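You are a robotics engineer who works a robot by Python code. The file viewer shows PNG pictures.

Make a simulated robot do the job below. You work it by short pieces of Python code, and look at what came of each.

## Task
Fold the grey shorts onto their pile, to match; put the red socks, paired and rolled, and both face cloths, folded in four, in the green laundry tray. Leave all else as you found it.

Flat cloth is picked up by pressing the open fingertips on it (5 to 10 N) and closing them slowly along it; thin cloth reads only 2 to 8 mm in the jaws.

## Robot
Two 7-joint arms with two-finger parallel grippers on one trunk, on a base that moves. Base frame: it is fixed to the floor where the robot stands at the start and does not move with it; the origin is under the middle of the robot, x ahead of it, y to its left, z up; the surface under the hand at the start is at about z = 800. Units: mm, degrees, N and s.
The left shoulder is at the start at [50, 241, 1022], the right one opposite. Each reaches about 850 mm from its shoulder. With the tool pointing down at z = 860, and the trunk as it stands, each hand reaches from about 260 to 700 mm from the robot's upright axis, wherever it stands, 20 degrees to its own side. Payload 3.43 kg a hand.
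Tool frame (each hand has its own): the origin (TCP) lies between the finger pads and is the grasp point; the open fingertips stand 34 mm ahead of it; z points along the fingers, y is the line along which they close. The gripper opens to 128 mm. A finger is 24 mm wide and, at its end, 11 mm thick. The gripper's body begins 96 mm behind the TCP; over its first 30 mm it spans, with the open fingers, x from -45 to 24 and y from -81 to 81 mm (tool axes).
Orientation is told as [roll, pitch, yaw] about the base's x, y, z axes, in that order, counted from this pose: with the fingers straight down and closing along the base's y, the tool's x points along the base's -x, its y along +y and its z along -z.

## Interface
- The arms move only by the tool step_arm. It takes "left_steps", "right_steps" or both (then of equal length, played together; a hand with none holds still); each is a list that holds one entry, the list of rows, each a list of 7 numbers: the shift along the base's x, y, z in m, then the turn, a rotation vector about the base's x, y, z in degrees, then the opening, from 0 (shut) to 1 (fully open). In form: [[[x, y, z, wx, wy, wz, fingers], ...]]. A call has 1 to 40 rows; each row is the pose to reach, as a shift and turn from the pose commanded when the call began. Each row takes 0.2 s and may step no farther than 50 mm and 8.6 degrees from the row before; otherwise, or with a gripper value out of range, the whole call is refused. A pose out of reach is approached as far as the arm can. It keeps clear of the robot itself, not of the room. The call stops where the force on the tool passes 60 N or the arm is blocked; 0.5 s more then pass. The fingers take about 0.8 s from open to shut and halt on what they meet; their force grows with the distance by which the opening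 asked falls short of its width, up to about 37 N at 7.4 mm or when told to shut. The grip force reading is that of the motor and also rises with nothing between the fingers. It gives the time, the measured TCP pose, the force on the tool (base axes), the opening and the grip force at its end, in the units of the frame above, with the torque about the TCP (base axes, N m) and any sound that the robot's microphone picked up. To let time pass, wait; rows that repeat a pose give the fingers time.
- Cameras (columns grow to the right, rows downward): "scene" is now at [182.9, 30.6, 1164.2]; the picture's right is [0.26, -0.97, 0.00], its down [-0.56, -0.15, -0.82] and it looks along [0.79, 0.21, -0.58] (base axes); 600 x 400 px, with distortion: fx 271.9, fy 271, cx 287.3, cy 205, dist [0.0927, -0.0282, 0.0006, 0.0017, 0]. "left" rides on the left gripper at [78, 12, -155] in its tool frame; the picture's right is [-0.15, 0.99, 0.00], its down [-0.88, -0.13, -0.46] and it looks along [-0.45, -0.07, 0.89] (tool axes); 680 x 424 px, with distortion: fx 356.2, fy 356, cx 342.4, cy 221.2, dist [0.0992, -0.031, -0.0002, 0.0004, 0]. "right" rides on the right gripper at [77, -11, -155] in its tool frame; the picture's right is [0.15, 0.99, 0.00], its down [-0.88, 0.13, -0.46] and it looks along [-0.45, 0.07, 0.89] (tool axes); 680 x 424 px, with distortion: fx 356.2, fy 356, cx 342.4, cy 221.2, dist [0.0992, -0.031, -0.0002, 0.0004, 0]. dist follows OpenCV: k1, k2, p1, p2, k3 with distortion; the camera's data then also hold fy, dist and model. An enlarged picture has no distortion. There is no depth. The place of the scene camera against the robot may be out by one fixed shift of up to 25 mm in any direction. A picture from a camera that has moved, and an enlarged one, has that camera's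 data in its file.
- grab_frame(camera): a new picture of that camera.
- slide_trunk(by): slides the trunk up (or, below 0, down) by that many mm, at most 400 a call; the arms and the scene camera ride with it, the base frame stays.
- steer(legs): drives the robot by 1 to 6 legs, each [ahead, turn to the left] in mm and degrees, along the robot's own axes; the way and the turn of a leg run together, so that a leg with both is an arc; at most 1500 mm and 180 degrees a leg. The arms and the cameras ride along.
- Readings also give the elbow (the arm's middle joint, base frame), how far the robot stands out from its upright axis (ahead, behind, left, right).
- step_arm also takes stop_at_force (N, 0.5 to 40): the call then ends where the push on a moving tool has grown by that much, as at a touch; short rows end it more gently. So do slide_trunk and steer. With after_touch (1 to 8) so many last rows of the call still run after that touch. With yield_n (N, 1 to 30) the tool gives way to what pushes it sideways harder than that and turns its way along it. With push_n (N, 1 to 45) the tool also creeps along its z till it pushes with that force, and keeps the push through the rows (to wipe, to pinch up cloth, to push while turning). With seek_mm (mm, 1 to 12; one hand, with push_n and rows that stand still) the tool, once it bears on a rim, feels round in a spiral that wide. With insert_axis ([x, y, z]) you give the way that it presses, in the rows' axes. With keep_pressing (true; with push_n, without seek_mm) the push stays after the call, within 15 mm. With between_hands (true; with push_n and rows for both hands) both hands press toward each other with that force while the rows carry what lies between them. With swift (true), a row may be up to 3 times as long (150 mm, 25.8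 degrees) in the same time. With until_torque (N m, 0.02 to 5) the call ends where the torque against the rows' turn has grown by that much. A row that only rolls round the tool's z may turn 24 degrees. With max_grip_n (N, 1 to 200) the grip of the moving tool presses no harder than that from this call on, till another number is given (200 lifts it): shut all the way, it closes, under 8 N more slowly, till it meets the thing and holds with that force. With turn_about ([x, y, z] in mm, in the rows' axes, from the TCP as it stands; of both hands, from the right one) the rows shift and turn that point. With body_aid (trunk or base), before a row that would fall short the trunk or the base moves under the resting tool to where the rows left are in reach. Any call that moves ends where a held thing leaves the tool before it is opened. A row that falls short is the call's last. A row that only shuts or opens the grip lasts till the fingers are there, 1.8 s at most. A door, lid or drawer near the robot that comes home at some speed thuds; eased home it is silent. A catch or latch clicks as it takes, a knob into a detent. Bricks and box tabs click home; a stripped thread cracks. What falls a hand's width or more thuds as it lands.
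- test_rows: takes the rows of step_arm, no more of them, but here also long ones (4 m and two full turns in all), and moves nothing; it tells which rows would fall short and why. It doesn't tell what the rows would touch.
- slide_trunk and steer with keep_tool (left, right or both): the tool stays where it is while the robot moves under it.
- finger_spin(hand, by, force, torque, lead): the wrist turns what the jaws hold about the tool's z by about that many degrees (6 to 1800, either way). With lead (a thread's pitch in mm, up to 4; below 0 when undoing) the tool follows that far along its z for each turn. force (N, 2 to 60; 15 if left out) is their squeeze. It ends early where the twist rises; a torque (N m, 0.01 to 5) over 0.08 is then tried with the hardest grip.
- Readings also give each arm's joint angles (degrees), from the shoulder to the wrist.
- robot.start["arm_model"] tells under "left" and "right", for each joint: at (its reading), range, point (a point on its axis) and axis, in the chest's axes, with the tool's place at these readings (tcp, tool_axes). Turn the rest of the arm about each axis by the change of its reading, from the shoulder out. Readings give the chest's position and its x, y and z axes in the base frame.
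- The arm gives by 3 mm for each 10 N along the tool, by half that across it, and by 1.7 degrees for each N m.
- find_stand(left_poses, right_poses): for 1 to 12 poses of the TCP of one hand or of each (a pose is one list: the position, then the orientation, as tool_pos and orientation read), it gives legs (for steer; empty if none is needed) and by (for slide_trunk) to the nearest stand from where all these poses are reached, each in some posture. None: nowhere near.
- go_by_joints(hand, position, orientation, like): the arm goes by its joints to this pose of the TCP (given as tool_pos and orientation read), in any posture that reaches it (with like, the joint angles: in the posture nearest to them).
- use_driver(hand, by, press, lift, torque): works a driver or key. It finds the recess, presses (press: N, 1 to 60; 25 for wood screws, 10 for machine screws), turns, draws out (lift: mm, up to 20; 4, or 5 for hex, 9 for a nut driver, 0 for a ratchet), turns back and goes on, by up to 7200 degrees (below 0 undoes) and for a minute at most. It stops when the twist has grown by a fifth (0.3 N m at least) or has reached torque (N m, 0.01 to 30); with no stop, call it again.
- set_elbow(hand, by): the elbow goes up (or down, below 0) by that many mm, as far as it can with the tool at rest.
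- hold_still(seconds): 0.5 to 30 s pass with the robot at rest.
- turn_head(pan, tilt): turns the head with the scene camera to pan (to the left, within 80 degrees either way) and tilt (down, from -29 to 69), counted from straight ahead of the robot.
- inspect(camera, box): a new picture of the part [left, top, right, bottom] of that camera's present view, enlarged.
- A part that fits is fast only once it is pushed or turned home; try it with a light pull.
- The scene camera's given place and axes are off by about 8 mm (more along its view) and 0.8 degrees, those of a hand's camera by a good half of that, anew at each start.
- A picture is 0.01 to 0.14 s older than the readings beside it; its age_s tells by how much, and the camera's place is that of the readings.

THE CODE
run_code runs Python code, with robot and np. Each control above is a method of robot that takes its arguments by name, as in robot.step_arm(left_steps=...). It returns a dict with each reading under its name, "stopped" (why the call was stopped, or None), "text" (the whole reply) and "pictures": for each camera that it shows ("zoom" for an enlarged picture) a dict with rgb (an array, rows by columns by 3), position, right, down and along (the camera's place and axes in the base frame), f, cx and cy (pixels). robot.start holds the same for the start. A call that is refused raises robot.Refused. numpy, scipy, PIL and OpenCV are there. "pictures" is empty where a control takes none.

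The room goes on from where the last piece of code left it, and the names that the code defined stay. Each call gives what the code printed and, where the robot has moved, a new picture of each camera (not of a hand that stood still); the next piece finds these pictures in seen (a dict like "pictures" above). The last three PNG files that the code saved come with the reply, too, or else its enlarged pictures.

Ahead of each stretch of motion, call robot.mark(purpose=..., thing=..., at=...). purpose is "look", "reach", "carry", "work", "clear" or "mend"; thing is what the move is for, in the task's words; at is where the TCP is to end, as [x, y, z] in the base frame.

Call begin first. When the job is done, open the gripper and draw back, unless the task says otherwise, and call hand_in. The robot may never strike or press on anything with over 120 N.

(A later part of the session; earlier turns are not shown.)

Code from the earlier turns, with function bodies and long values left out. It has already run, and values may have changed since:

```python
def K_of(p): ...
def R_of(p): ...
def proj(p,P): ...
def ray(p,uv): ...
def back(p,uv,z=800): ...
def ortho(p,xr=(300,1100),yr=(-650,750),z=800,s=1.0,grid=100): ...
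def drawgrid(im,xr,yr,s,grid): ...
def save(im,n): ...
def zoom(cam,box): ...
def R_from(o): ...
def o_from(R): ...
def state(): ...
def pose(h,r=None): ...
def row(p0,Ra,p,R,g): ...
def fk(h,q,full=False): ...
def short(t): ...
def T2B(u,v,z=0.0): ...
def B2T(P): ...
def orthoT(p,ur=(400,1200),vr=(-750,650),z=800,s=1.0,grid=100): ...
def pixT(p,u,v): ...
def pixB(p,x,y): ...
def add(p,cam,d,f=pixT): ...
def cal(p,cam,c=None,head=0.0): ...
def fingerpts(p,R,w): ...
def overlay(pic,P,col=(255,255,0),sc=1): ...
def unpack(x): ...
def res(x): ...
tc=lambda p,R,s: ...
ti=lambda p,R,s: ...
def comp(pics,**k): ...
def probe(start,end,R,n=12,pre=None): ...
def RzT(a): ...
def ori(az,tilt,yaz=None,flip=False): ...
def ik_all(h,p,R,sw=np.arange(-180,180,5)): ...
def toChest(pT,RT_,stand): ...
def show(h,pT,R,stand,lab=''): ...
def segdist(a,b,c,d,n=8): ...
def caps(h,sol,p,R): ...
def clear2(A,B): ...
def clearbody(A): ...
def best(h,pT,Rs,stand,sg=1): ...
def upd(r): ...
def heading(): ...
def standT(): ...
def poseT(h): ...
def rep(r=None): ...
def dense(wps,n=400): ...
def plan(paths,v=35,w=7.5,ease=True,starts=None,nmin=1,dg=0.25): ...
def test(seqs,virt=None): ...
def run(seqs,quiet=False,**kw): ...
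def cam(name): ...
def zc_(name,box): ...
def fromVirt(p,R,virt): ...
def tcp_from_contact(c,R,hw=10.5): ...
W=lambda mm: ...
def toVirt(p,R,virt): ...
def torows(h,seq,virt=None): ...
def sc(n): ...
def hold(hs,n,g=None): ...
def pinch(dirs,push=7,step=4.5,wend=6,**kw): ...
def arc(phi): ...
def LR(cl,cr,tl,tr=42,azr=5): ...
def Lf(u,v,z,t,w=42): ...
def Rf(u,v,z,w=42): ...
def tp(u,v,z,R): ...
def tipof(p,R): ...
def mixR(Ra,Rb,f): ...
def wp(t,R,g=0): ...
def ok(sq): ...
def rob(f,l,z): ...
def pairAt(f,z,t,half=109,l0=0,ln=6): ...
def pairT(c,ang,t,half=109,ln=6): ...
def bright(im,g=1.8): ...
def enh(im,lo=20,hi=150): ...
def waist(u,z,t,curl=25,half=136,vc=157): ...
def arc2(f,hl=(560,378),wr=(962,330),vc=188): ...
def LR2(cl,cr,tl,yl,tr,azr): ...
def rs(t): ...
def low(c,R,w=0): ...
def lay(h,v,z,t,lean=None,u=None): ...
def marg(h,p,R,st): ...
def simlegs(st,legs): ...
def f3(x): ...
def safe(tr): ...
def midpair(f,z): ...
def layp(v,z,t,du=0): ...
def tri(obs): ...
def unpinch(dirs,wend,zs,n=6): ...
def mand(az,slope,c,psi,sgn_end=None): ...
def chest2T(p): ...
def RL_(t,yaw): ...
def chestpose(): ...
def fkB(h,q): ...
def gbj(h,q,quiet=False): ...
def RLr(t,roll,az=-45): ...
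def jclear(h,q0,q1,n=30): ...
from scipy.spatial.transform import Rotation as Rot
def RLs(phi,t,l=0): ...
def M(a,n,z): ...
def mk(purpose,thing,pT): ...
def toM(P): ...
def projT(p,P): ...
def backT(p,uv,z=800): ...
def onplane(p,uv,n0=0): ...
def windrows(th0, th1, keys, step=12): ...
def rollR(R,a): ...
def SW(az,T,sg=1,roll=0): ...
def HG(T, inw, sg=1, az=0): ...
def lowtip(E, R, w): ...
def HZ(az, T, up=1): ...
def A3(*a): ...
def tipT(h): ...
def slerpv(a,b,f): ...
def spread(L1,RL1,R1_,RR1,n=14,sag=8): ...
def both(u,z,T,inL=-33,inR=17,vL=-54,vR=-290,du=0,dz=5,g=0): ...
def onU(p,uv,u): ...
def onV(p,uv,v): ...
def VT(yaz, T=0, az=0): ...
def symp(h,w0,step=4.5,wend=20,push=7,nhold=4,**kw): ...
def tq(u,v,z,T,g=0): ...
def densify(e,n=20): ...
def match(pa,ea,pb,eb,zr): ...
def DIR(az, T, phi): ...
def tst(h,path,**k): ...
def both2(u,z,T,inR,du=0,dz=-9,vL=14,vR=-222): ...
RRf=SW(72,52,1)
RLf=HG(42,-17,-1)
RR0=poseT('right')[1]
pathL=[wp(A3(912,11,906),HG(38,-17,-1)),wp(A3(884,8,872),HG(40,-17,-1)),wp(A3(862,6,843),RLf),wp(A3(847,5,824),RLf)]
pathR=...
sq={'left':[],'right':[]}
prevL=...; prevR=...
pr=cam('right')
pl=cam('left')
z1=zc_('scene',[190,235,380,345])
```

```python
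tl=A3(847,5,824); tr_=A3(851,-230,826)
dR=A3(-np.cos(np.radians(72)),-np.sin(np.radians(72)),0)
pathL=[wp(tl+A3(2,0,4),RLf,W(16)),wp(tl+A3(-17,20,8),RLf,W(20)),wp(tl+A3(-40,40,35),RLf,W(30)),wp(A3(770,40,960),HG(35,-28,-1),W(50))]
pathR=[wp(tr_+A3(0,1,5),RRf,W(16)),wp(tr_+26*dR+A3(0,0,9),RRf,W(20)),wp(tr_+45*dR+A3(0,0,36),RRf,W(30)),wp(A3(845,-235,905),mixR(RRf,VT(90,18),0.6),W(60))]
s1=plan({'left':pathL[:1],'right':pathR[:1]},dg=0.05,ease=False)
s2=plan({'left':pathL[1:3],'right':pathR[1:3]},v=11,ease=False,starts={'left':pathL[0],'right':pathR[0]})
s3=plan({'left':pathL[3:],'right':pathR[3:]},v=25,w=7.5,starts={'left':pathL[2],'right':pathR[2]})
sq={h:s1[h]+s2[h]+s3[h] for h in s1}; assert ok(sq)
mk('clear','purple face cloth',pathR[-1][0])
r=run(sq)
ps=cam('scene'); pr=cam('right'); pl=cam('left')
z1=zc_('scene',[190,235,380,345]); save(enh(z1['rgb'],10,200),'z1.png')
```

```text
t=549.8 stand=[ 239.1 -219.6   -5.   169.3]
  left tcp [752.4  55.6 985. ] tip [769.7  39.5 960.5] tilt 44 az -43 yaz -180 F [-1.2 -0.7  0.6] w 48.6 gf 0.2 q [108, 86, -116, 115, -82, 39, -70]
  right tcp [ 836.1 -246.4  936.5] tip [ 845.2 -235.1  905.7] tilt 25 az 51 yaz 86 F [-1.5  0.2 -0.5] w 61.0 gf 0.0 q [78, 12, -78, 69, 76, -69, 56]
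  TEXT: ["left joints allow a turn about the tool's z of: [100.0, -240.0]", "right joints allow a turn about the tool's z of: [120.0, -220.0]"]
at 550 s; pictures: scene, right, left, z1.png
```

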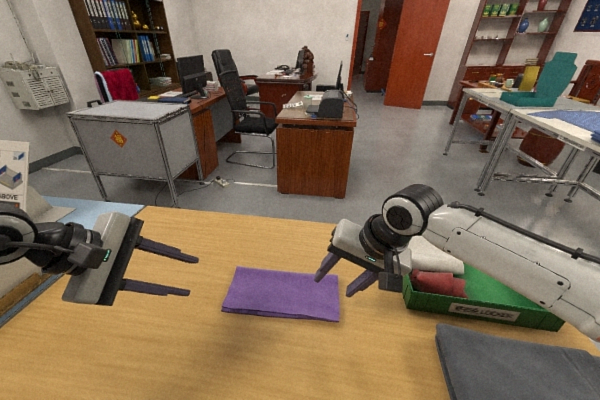

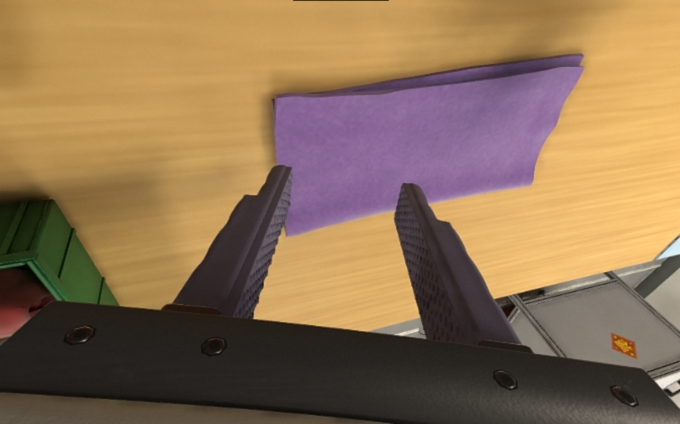

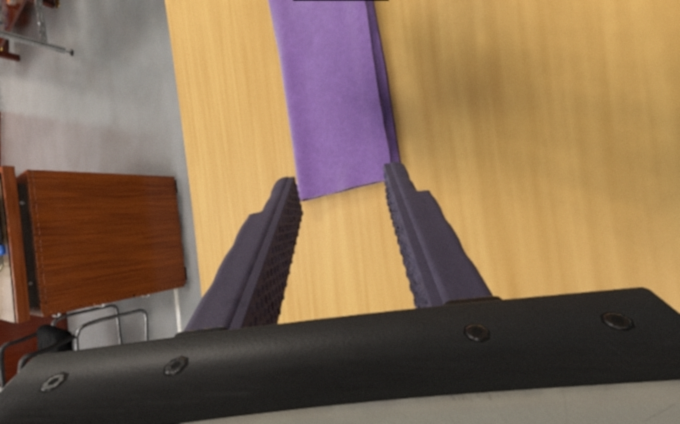

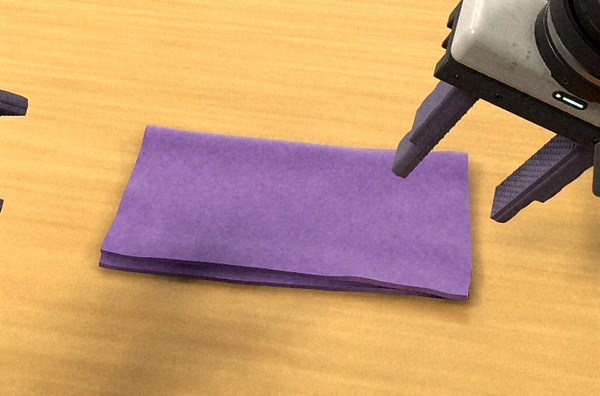

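```python
cs={'NLtop':backT(z1,(101,249),811),'NLbot':backT(z1,(99,265),806),'NR':backT(z1,(468,294),811),'FL':backT(z1,(147,125),820),'FR':backT(z1,(468,152),820)}
for k,v in cs.items(): print(k,np.round(v))
print(backT(pr,(583,67),811),backT(pr,(276,98),811),backT(pr,(533,183),818),backT(pr,(288,235),818))
V39=(241,-222,39,169); pv,Rv=toVirt(*poseT('left'),V39); print('left rides to',pv,pv-236*Rv[:,2])
print(safe(simlegs(standT(),[[0,43.5]])))
mk('reach','purple face cloth',A3(890,-118,845))
r=upd(robot.steer(legs=[[0,43.5]],keep_tool='right')); rep(r)
r=upd(robot.turn_head(pan=-42,tilt=36))
pr=cam('right'); 
```

```text
NLtop [825.  17. 811.]
NLbot [815.  15. 806.]
NR [ 831. -256.  811.]
FL [948.  20. 820.]
FR [ 962. -254.  820.]
[827.16725495  20.45278947 811.        ] [ 831.30302984 -253.27172077  811.        ] [950.5228952   30.58922117 818.        ] [ 961.68802186 -250.40950449  818.        ]
left rides to [419.08000849 332.55935713 984.7       ] [ 255.44411426  329.39864015 1154.72736247]
edge margin 38.0 leg dist 585.0 u range 239.0 239.0
True
t=556.6 stand=[ 235.2 -219.5   38.5  169.8]
  left tcp [422.  332.5 984.9] tip [445.7 332.5 960.5] tilt 44 az 0 yaz -137 F [-0.1 -1.   0.9] w 48.6 gf 0.1 q [107, 86, -115, 115, -82, 39, -71]
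  right tcp [ 836.  -249.2  936.2] tip [ 844.9 -238.1  905.3] tilt 25 az 51 yaz 86 F [-0.8 -0.1 -1.3] w 61.0 gf 0.1 q [66, 86, -73, 117, 77, -61, 79]
at 558 s; pictures: scene, left
```

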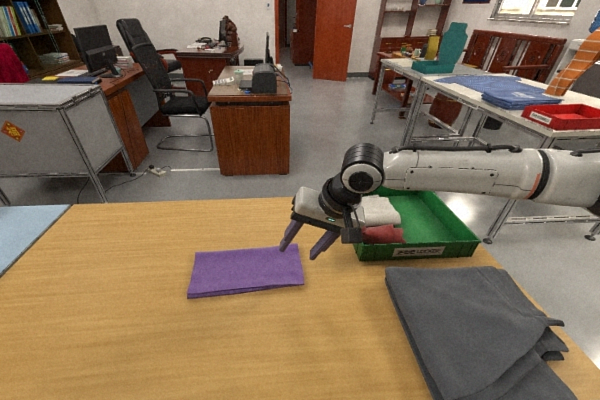

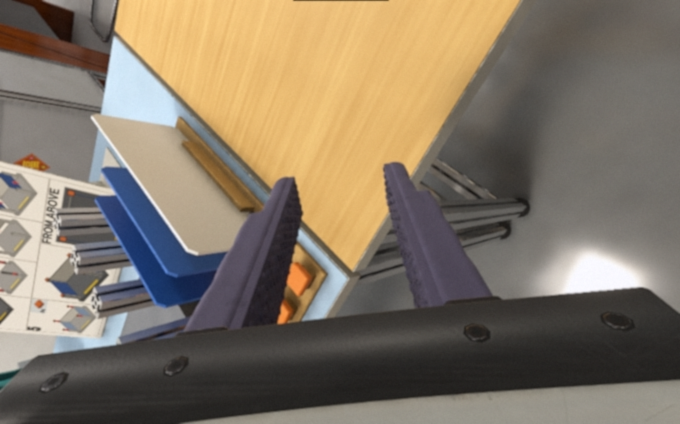

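```python
pr=cam('right'); 
Rm=VT(92.6,0)
c=A3(890,-118,814)
ps=cam('scene'); print([np.round(backT(ps,uv,810)) for uv in [(187,297),(304,284)]], np.round(projT(pr,A3(831,-255,811))), np.round(projT(pr,A3(826,19,811))))
path=[wp(A3(878,-155,872),mixR(poseT('right')[1],Rm,0.8),W(80)),wp(c+A3(0,0,22),Rm,W(80)),wp(c,Rm,W(80))]
sq=plan({'right':path},v=22,w=6)
assert ok(sq)
save(pr['rgb'],'r.png')
```

```text
[array([813.,  20., 810.]), array([ 827., -250.,  810.])] [278.  99.] [586.  66.]
at 558 s; pictures: scene, r.png
```

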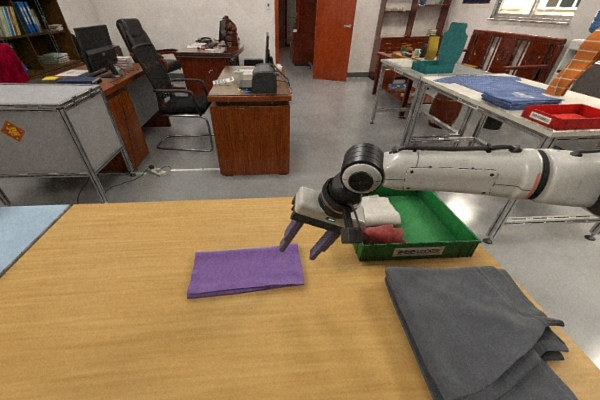

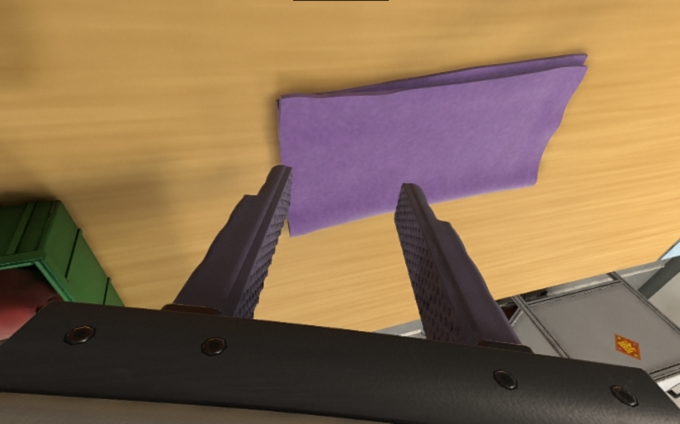

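```python
c=A3(890,-116.5,814)
path=[wp(A3(878,-155,872),mixR(poseT('right')[1],Rm,0.8),W(80)),wp(c+A3(0,0,22),Rm,W(80)),wp(c,Rm,W(80))]
sq=plan({'right':path},v=22,w=6); assert ok(sq)
r=run(sq,quiet=True)
mk('work','purple face cloth',path[-1][0])
r=symp('right',80,max_grip_n=20)
z1=zc_('scene',[170,230,320,320]); save(enh(z1['rgb'],10,200),'z1.png')
```

```text
t=568.2 stand=[ 235.2 -219.5   38.5  169.8]
  left tcp [421.4 332.4 985. ] tip [445.1 332.5 960.6] tilt 44 az 0 yaz -137 F [-0.4 -0.6  1. ] w 48.6 gf 0.0 q [107, 86, -115, 115, -82, 39, -71]
  right tcp [ 890.5 -115.5  841.6] tip [ 890.7 -115.3  807.6] tilt 0 az 59 yaz 92 F [-0.7 -1.3  6.2] w 15.5 gf 17.8 q [71, 38, -76, 61, 76, -84, 58]
  TEXT: ["right joints allow a turn about the tool's z of: [110.0, -230.0]"]
at 568 s; pictures: scene, right, z1.png
```

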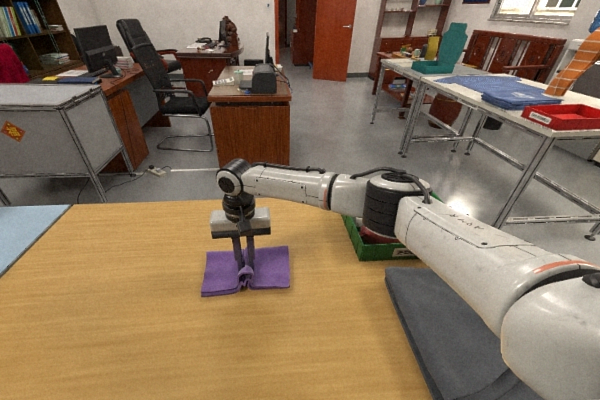

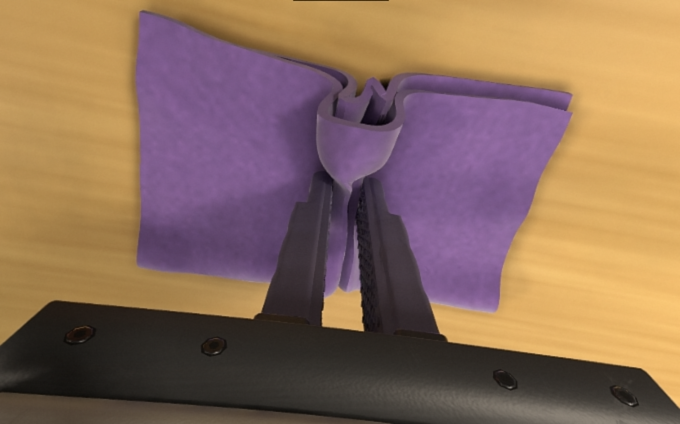

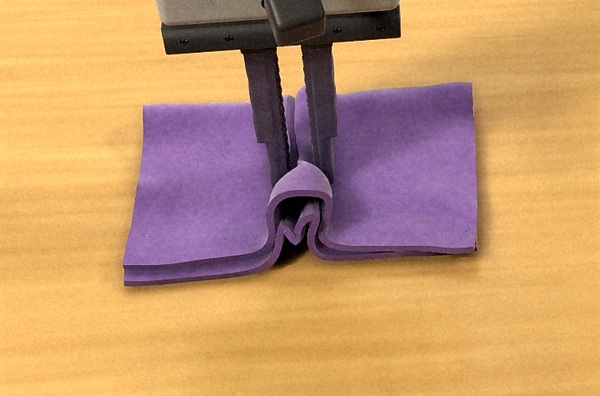

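```python
path=[wp(A3(890,-116,860),Rm),wp(A3(892,-118,930),Rm),wp(A3(915,-160,985),mixR(Rm,SW(0,40,-1),0.2))]
sq=plan({'right':path},v=16,w=5)
assert ok(sq)
mk('carry','purple face cloth',A3(1045,-635,860))
r=run(sq)
z1=zc_('scene',[195,165,335,275]); save(enh(z1['rgb'],10,200),'z1.png')
z2=zc_('right',[250,20,450,320]); save(enh(z2['rgb'],10,200),'z2.png')
```

```text
t=571.6 stand=[ 235.2 -219.5   38.5  170.4]
  left tcp [421.8 332.5 984.9] tip [445.5 332.6 960.5] tilt 44 az 0 yaz -137 F [ 0.2 -0.4  1.1] w 48.6 gf 0.0 q [107, 86, -115, 115, -82, 39, -71]
  right tcp [ 910.4 -158.4 1014.2] tip [ 914.6 -161.6  980.6] tilt 9 az -37 yaz 109 F [-1.3  0.2  0.4] w 13.9 gf 18.0 q [87, 44, -75, 72, 75, -104, 43]
  TEXT: ["right joints allow a turn about the tool's z of: [130.0, -210.0]"]
at 572 s; pictures: scene, right, z1.png, z2.png
```

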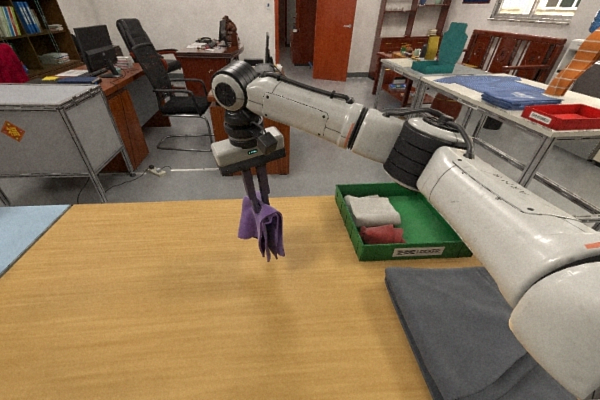

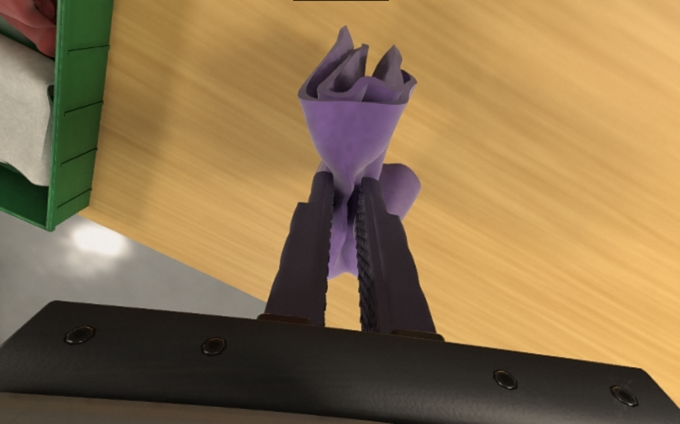

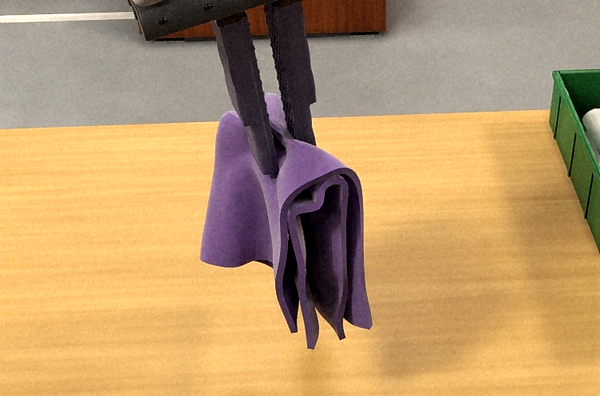

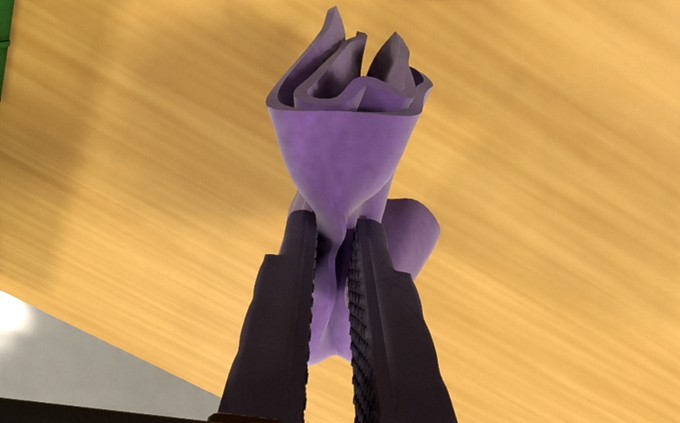

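```python
ps=cam('scene'); z1=zc_('scene',[325,170,495,275]); save(enh(z1['rgb'],10,220),'z1.png')
def tq(u,v,z,T,g=0): return wp(A3(u,v,z),SW(-90,T,-1),g)
uc=976
out=[wp(A3(955,-330,1000),mixR(poseT('right')[1],SW(-90,30,-1),0.6)),tq(uc,-560,1002,36),tq(uc,-690,1000,48),tq(uc,-745,996,53),tq(uc,-748,972,53)]
backp=[tq(uc,-706,953,52),tq(uc,-664,918,48),tq(uc,-638,885,44),tq(uc,-614,858,38),tq(uc,-598,842,34),tq(uc,-586,837,33)]
print(tst('right',out+backp))
for p in out[-1:]+backp[-1:]: show('right',p[0],p[1],standT())
```

```text
(17, 'every row is in reach')
 right sw -30 160 best -30 [ 57.  37.  54.  47. 103.  78. 151.] m 21 elb [ 257. -441. -118.]
 right sw -30 160 best -30 [ 57.  37.  54.  47. -77. -78. -29.] m 37 elb [ 257. -441. -118.]
 right sw -30 130 best 120 [  89.   66. -122.   50. -100.   79. -152.] m 20 elb [ 192. -517.  -12.]
 right sw -30 130 best 110 [  80.   68. -104.   50.   71.  -83.   27.] m 32 elb [ 183. -520.  -29.]
at 573 s; pictures: scene, z1.png
```

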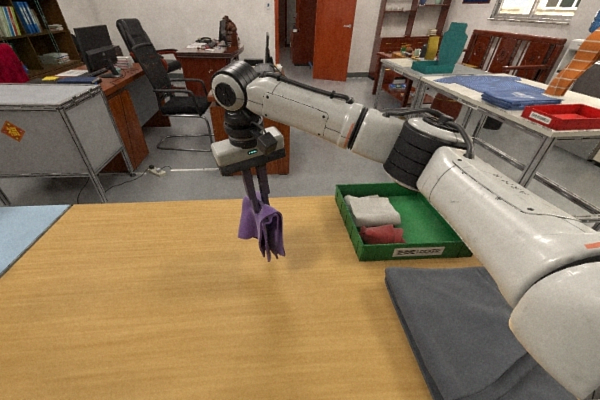

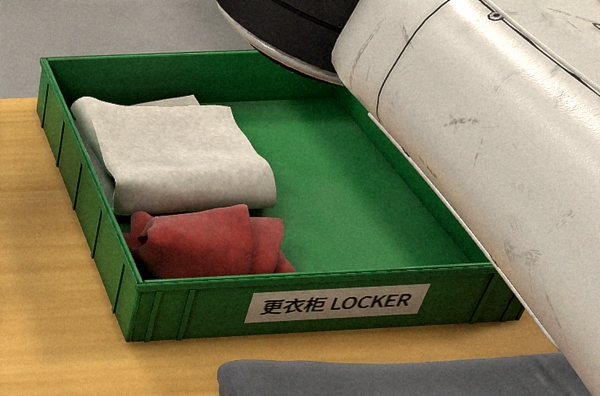

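```python
for uv in [(141,283),(42,58)]: print(np.round(backT(z1,uv,860)))
for uv in [(126,341),(520,318)]: print(np.round(backT(z1,uv,801)))
sq=plan({'right':out[:4]},v=26,w=6); assert ok(sq)
mk('carry','purple face cloth',backp[-1][0])
r=run(sq)
ps=cam('scene'); pr=cam('right')
z1=zc_('scene',[370,160,540,275]); save(enh(z1['rgb'],10,220),'z1.png')
```

```text
[ 898. -410.  860.]
[1198. -408.  860.]
[ 899. -409.  801.]
[ 900. -710.  801.]
t=578.5 stand=[ 235.2 -219.4   38.5  169.7]
  left tcp [421.8 332.5 984.8] tip [445.5 332.6 960.4] tilt 44 az 0 yaz -137 F [-0.5 -0.5  0.9] w 48.6 gf 0.0 q [107, 86, -115, 115, -82, 39, -71]
  right tcp [ 975.4 -717.3 1016.2] tip [ 975.5 -744.6  995.9] tilt 53 az -90 yaz 90 F [-2.3  1.5  1.6] w 12.3 gf 17.5 q [85, 78, -91, 51, 41, -95, 11]
  TEXT: ["right joints allow a turn about the tool's z of: [160.0, -180.0]"]
at 579 s; pictures: scene, right, z1.png
```

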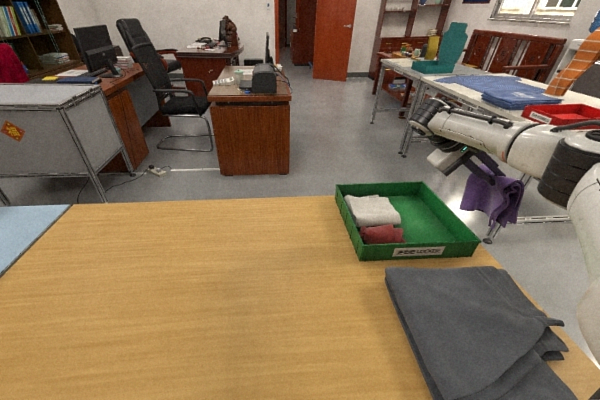

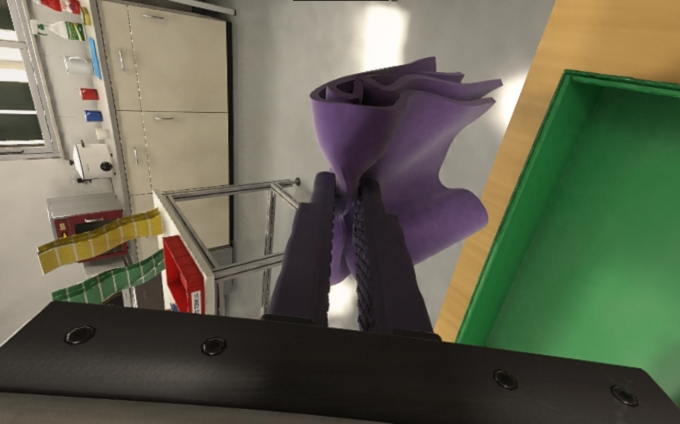

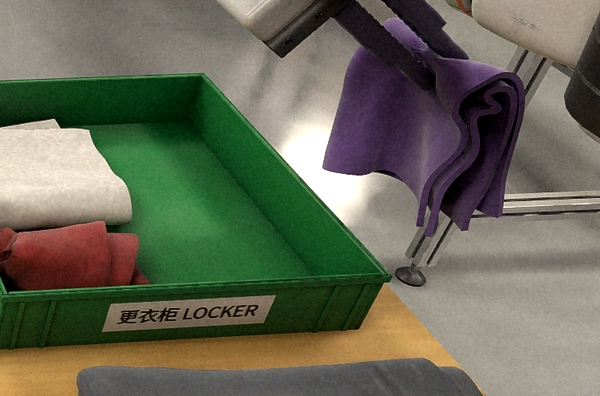

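```python
print('corner',tri([(z1,(391,277)),(pr,(565,70))]))
for uv in [(565,70),(520,190),(460,335)]: print('rim',np.round(backT(pr,uv,860)))
for uv in [(598,88),(545,225),(502,340)]: print('foot',np.round(backT(pr,uv,803)))
print('near open',tri([(z1,(420,226)),(pr,(494,100))]),'second',tri([(z1,(431,235)),(pr,(501,82))]))
print('near fold',tri([(z1,(325,168)),(pr,(487,218))]))
print('top',tri([(z1,(500,214)),(pr,(435,58))]))
for uv,z in [((137,236),845),((150,283),815),((105,222),860),((131,220),815)]: print(uv,np.round(backT(z1,uv,z)))
```

```text
corner (array([ 901.7, -716.2,  853.3]), [1.3, 1.3])
rim [ 901. -715.  860.]
rim [ 980. -711.  860.]
rim [1124. -712.  860.]
foot [ 910. -713.  803.]
foot [1018. -705.  803.]
foot [1145. -697.  803.]
near open (array([ 923. , -738.5,  885.3]), [0.1, 0.1]) second (array([ 911.7, -738.3,  885.9]), [0.8, 0.8])
near fold (array([1000.9, -712.6,  884.1]), [2.4, 2.4])
top (array([ 903.8, -775.4,  910.3]), [0.9, 0.9])
(137, 236) [ 972. -546.  845.]
(150, 283) [ 948. -554.  815.]
(105, 222) [ 974. -516.  860.]
(131, 220) [1028. -571.  815.]
at 579 s; pictures: none, as the robot has not moved
```

```python
uc=984
path=[tq(uc,-764,988,54),tq(uc,-765,964,54),tq(uc,-712,946,52),tq(uc,-666,916,48)]
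rest=[tq(uc,-638,885,44),tq(uc,-614,858,38),tq(uc,-598,842,34),tq(uc,-586,837,33)]
t=tst('right',path+rest); print(t); assert 'every row' in t[1]
sq=plan({'right':path},v=12,w=5); assert ok(sq)
r=run(sq)
z1=zc_('scene',[360,160,530,275]); save(enh(z1['rgb'],10,220),'z1.png')
```

```text
(6, 'every row is in reach')
t=583.4 stand=[ 235.2 -219.5   38.5  169.2]
  left tcp [421.8 332.5 984.9] tip [445.5 332.6 960.5] tilt 44 az 0 yaz -137 F [-0.6 -0.3  1.1] w 48.6 gf 0.2 q [107, 86, -115, 115, -82, 39, -71]
  right tcp [ 984.3 -640.7  939.2] tip [ 984.3 -666.   916.4] tilt 48 az -90 yaz 90 F [-0.9  0.5  0.3] w 12.3 gf 17.4 q [79, 70, -94, 49, 51, -93, 21]
  TEXT: ["right joints allow a turn about the tool's z of: [150.0, -190.0]"]
at 584 s; pictures: scene, right, z1.png
```

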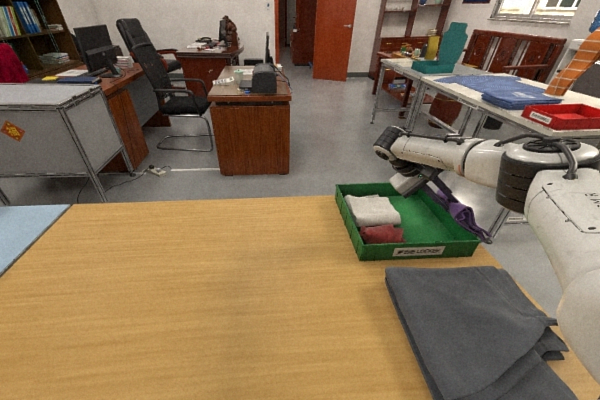

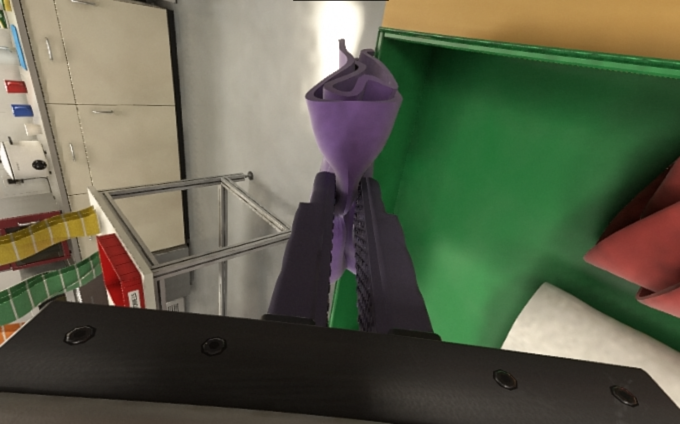

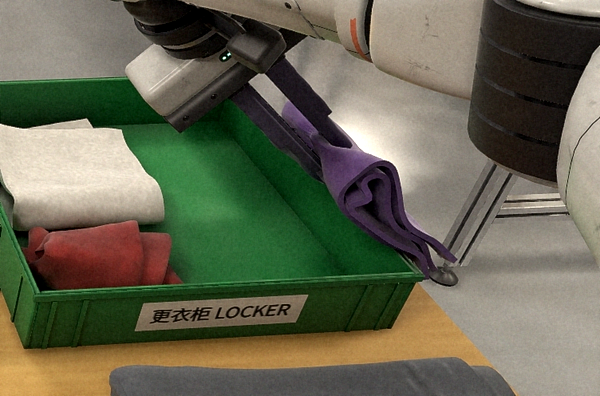

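```python
pr=cam('right'); print(tri([(pr,(341,40)),(z1,(455,259))]))
path=[tq(uc,-640,887,44),tq(uc,-616,860,39),tq(uc,-598,843,35),tq(uc,-586,837,34)]
sq=plan({'right':path},v=10,w=5); assert ok(sq)
r=run(sq)
z1=zc_('scene',[350,175,500,275]); save(enh(z1['rgb'],10,220),'z1.png')
```

```text
(array([ 911.3, -744.3,  861.4]), [0.7, 0.7])
t=586.5 stand=[ 235.2 -219.5   38.5  169.8]
  left tcp [421.8 332.6 984.9] tip [445.4 332.7 960.5] tilt 44 az 0 yaz -137 F [-0.7 -0.3  1.2] w 48.6 gf 0.1 q [107, 86, -115, 115, -82, 39, -71]
  right tcp [ 984.4 -567.1  865.1] tip [ 984.4 -586.   836.8] tilt 34 az -90 yaz 90 F [-1.7  0.1  0.6] w 11.8 gf 17.1 q [73, 66, -92, 48, 65, -86, 25]
  TEXT: ["right joints allow a turn about the tool's z of: [150.0, -200.0]"]
at 587 s; pictures: scene, right, z1.png
```

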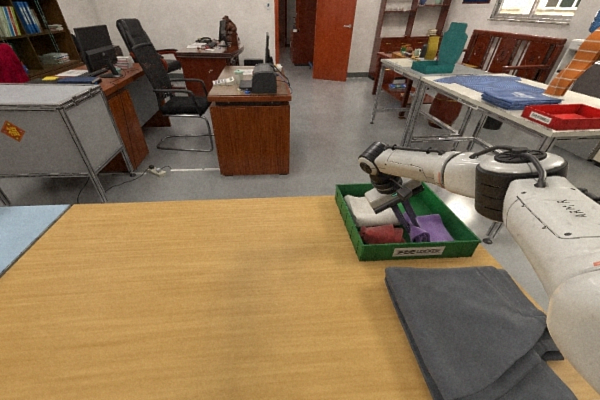

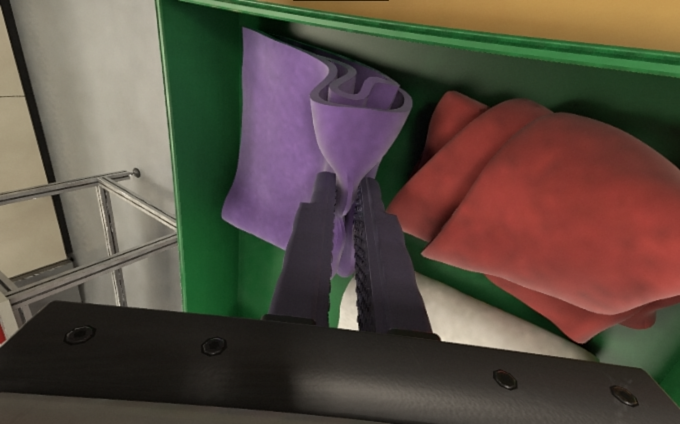

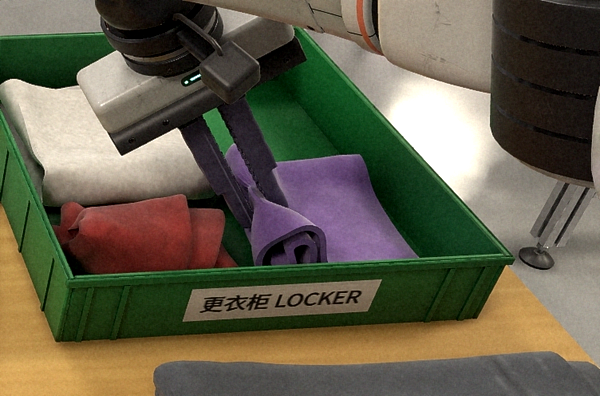

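```python
p0=tq(uc,-597,829,38)
s0=plan({'right':[p0]},v=5,w=2,ease=False)
p1=tq(uc,-599,833,38,W(28))
s1=plan({'right':[p1]},dg=0.07,ease=False,starts={'right':(p0[0],p0[1],W(12))})
rest=[tq(uc,-586,850,37,W(32)),tq(uc,-570,878,36,W(36)),tq(uc-5,-555,915,34,W(40)),tq(uc-25,-535,975,30,W(44))]
s2=plan({'right':rest},v=14,starts={'right':p1})
sq={'right':s0['right']+s1['right']+s2['right']}; assert ok(sq)
mk('clear','purple face cloth',rest[-1][0])
r=run(sq)
ps=cam('scene'); pr=cam('right')
z1=zc_('scene',[340,175,490,275]); save(enh(z1['rgb'],10,220),'z1.png')
```

```text
t=590.5 stand=[ 235.2 -219.5   38.5  169.7]
  left tcp [421.7 332.4 984.9] tip [445.4 332.5 960.5] tilt 44 az 0 yaz -137 F [-0.5 -0.1  1.4] w 48.6 gf 0.0 q [107, 86, -115, 115, -82, 39, -71]
  right tcp [ 958.4 -518.5 1004.9] tip [ 958.5 -535.5  975.5] tilt 30 az -90 yaz 90 F [-0.9  0.4  0.6] w 44.0 gf 0.2 q [88, 73, -84, 67, 61, -109, 26]
  TEXT: ["right joints allow a turn about the tool's z of: [140.0, -200.0]"]
at 591 s; pictures: scene, right, z1.png
```

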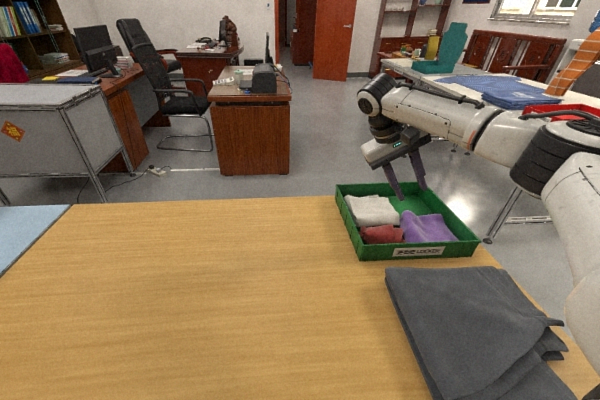

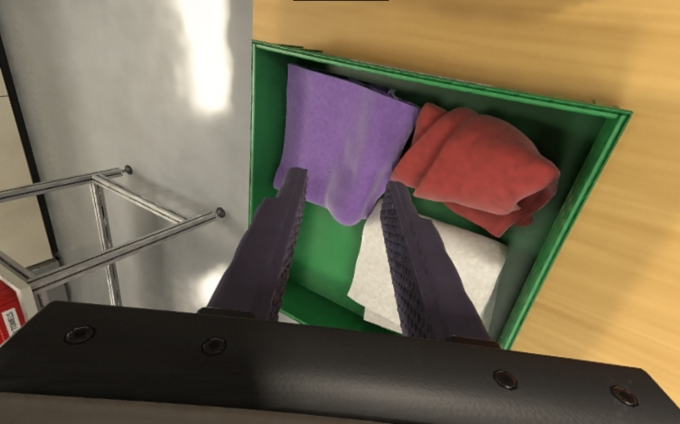

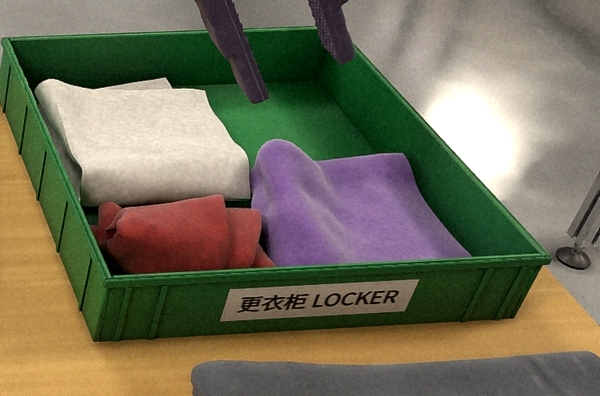

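```python
z2=zc_('right',[260,50,450,240]); save(enh(z2['rgb'],10,220),'z2.png')
z3=zc_('scene',[385,200,465,253]); save(enh(z3['rgb'],10,200),'z3.png')
im=orthoT(pr,ur=(890,1210),vr=(-720,-400),z=825,s=2.0,grid=50); save(im,'o.png')
```

```text
at 591 s; pictures: z2.png, z3.png, o.png
```

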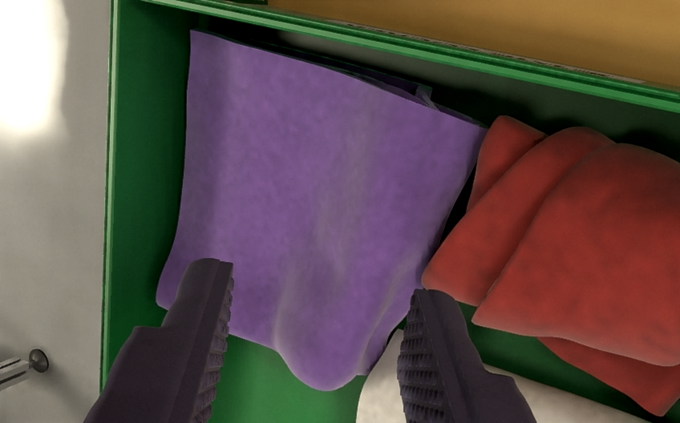

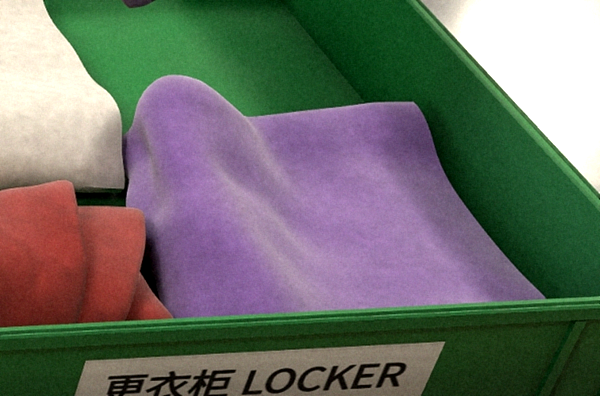

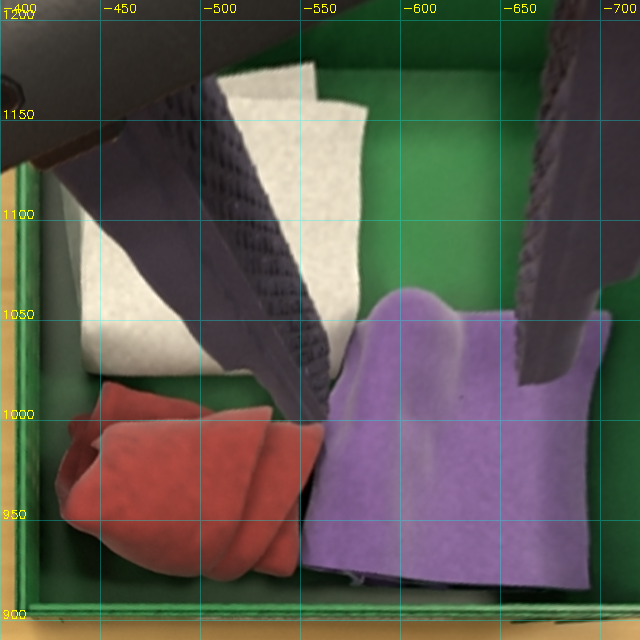

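```python
for a,b in [((175,76),(322,388)),((248,117),(275,348)),((414,102),(158,298)),((128,135),(372,368))]:
    print(tri([(z3,a),(z2,b)]))
for uv in [(175,76),(200,130),(240,200),(290,280)]: print(uv,[np.round(onV(z3,uv,v)) for v in (-590,-600)])
Rh=VT(90,18,0)
for p in [wp(A3(1030,-597,880),Rh),wp(A3(1030,-590,825),Rh)]: show('right',p[0],p[1],standT())
```

```text
(array([1049.1, -588.9,  850.7]), [1.5, 1.5])
(array([1053.7, -630.2,  823.5]), [1.0, 1.0])
(array([1045.8, -695.9,  833.9]), [0.0, 0.0])
(array([1045.2, -576. ,  823.6]), [0.1, 0.1])
(175, 76) [array([1048., -590.,  851.]), array([1064., -600.,  839.])]
(200, 130) [array([1021., -590.,  844.]), array([1036., -600.,  832.])]
(240, 200) [array([ 983., -590.,  840.]), array([ 997., -600.,  828.])]
(290, 280) [array([ 940., -590.,  837.]), array([ 953., -600.,  825.])]
 right sw -30 160 best 160 [-47. 116. -19.  50. -17.  43. 163.] m 9 elb [ 160. -522.   76.]
 right sw -30 160 best 100 [ 78.  86. -89.  50.  96. -63.   3.] m 48 elb [  93. -549.   -9.]
 right sw -30 160 best 20 [  28.   52.   33.   47. -156.   84.  166.] m 6 elb [ 150. -493. -153.]
 right sw -30 160 best 80 [ 21.  75. -17.  47.  76. -66.   2.] m 45 elb [  99. -539.  -74.]
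at 591 s; pictures: none, as the robot has not moved
```

```python
Rh=VT(90,18,0)
path=[wp(A3(1010,-580,920),mixR(poseT('right')[1],Rh,0.7),W(20)),wp(A3(1036,-601,862),Rh,W(14))]
sq=plan({'right':path},v=20,w=6); assert ok(sq)
mk('work','purple face cloth',wp(A3(1038,-590,828),Rh)[0])
r=run(sq,quiet=True)
sq=plan({'right':[wp(A3(1038,-597,845),Rh,W(14)),wp(A3(1038,-590,827),Rh,W(14))]},v=4,ease=False); assert ok(sq)
r=run(sq,stop_at_force=6)
z3=zc_('scene',[385,200,465,253]); save(enh(z3['rgb'],10,200),'z3.png')
```

```text
t=595.7 stand=[ 235.2 -219.5   38.5  169.8]
  left tcp [421.7 332.5 984.9] tip [445.3 332.6 960.5] tilt 44 az 0 yaz -137 F [-0.4 -0.4  0.9] w 48.6 gf 0.0 q [107, 86, -115, 115, -82, 39, -71]
  right tcp [1027.  -590.   859.7] tip [1037.6 -590.1  827.4] tilt 18 az -0 yaz 90 F [-0.5 -1.1  2.4] w 13.0 gf 0.2 q [64, 81, -84, 46, 100, -56, 2]
  TEXT: ["right joints allow a turn about the tool's z of: [170.0, -170.0]"]
at 596 s; pictures: scene, right, z3.png
```

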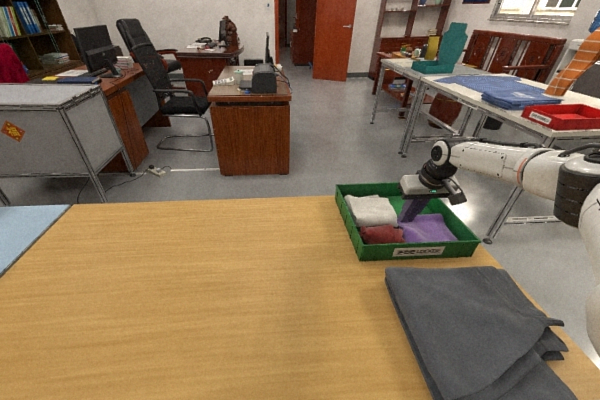

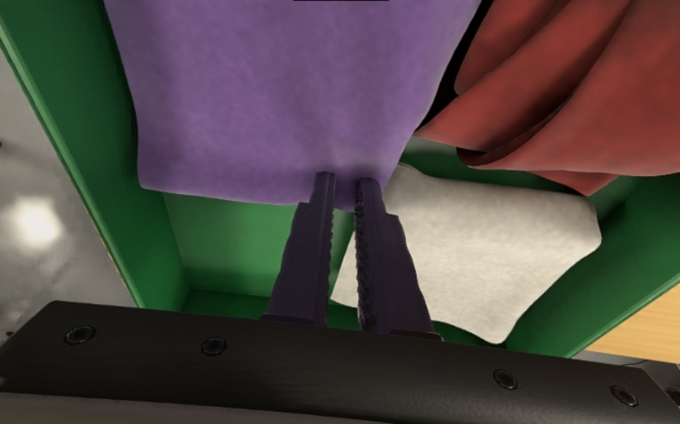

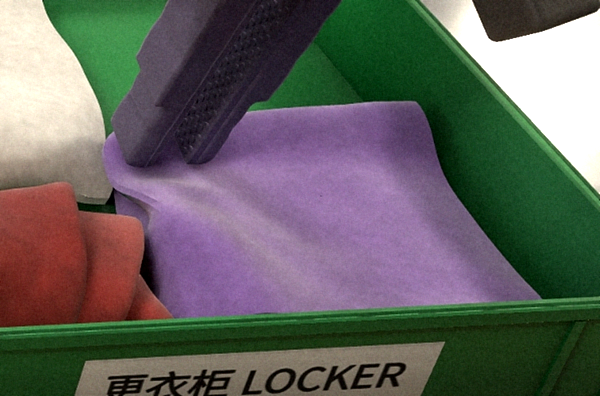

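```python
path=[wp(A3(1033,-590,855),Rh,W(14)),wp(A3(1005,-585,930),Rh,W(40)),wp(A3(930,-570,1010),VT(90,30,0),W(110))]
sq=plan({'right':path},v=20,w=6); assert ok(sq)
mk('clear','purple face cloth',path[-1][0])
r=run(sq)
ps=cam('scene'); pr=cam('right')
z3=zc_('scene',[335,175,490,270]); save(enh(z3['rgb'],10,220),'z3.png')
im=orthoT(pr,ur=(880,1220),vr=(-735,-395),z=825,s=2.0,grid=50); save(im,'o.png')
```

```text
t=598.8 stand=[ 235.2 -219.5   38.5  169.6]
  left tcp [421.8 332.5 984.8] tip [445.5 332.6 960.4] tilt 44 az 0 yaz -137 F [-0.7 -0.7  1.2] w 48.6 gf 0.1 q [112, 86, -120, 115, -82, 39, -71]
  right tcp [ 913.2 -569.5 1039. ] tip [ 930.  -569.4 1009.4] tilt 30 az 0 yaz 90 F [-0.7  0.1 -1. ] w 110.0 gf 0.0 q [83, 115, -77, 101, 81, -70, 27]
  TEXT: ["right joints allow a turn about the tool's z of: [140.0, -200.0]"]
at 599 s; pictures: scene, right, z3.png, o.png
```

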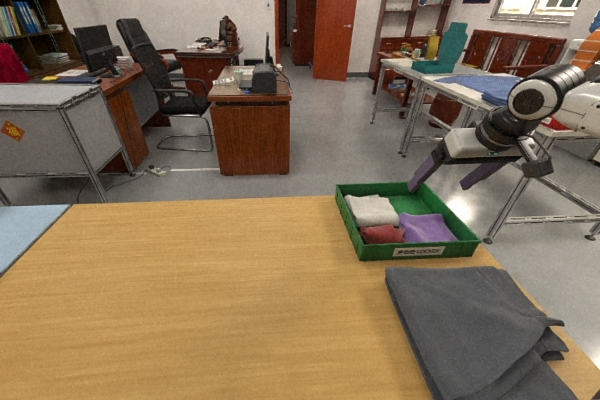

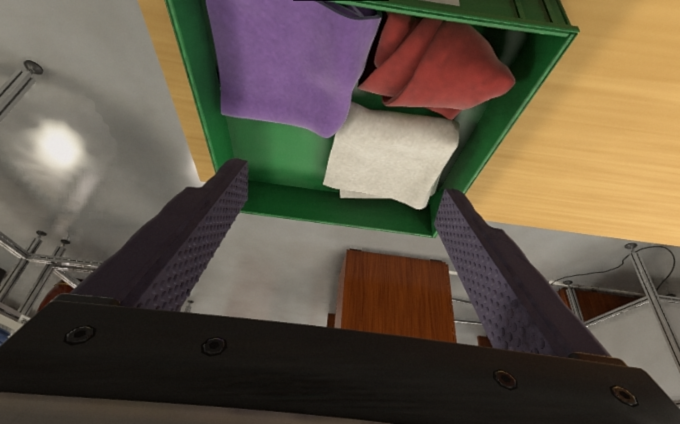

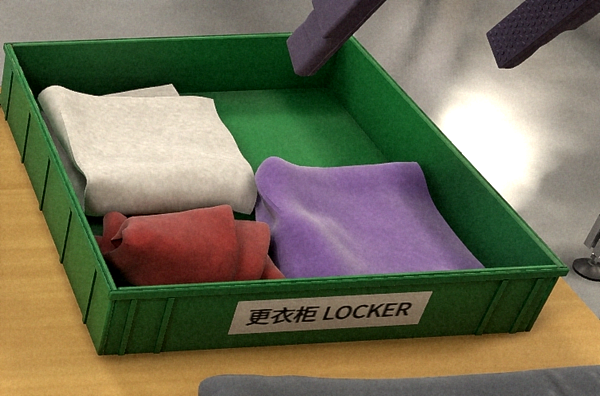

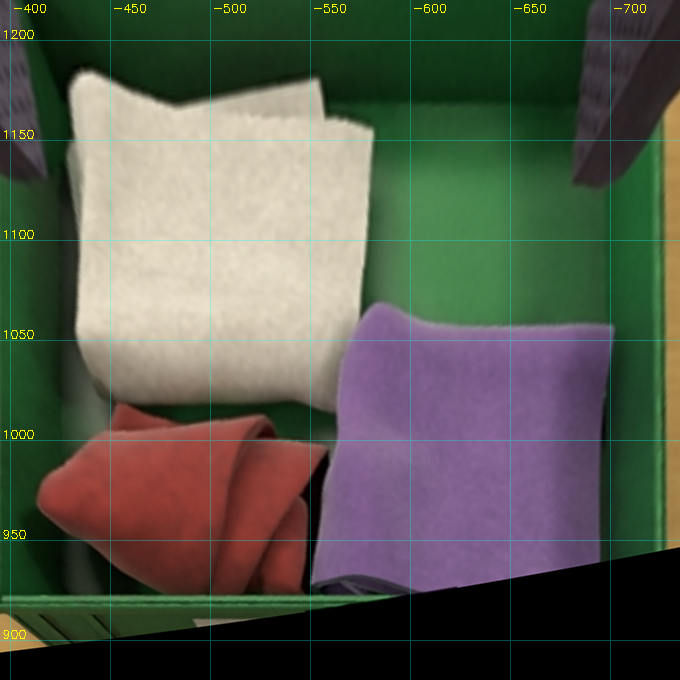

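```python
s0=robot.start['pictures']; print(list(s0.keys()))
save(s0['scene']['rgb'],'start.png')
z1=zc_('scene',[370,255,590,400]); save(enh(z1['rgb'],10,170),'z1.png')
im=orthoT(cam('scene'),ur=(480,880),vr=(-790,-390),z=838,s=1.6,grid=50); save(enh(im,10,200),'o.png')
```

```text
['scene', 'right', 'left']
at 599 s; pictures: start.png, z1.png, o.png
```

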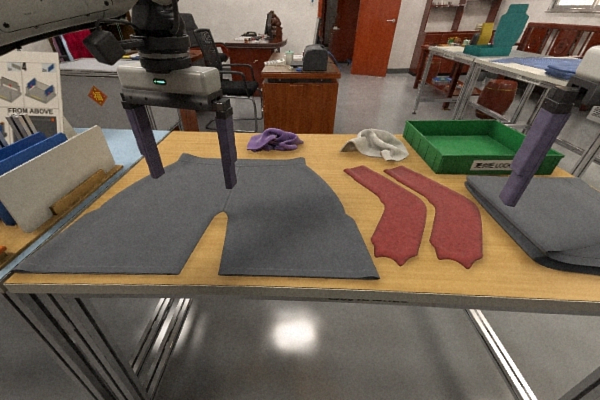

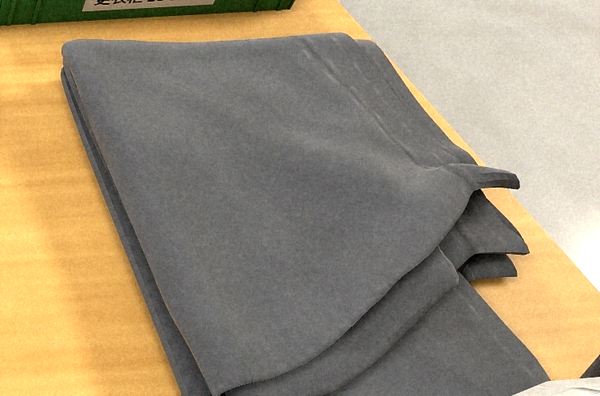

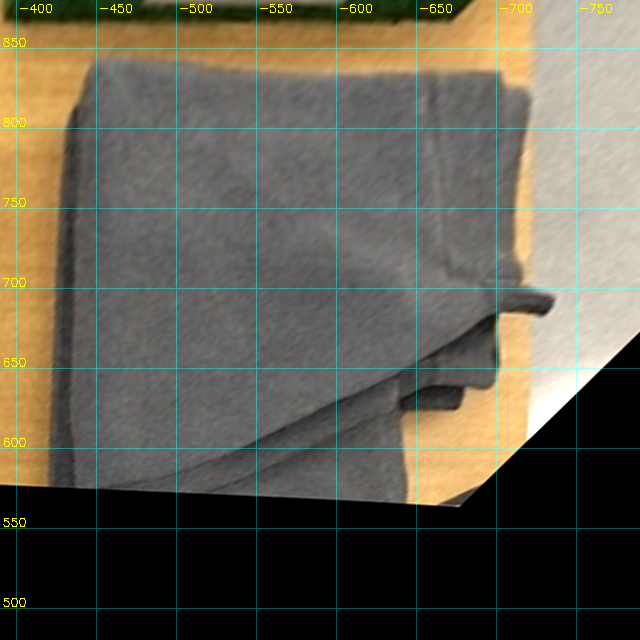

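```python
z2=zc_('right',[300,90,470,220]); save(enh(z2['rgb'],10,235),'z2.png')
z3=zc_('scene',[340,187,410,233]); save(enh(z3['rgb'],10,235),'z3.png')
```

```text
at 599 s; pictures: z2.png, z3.png
```

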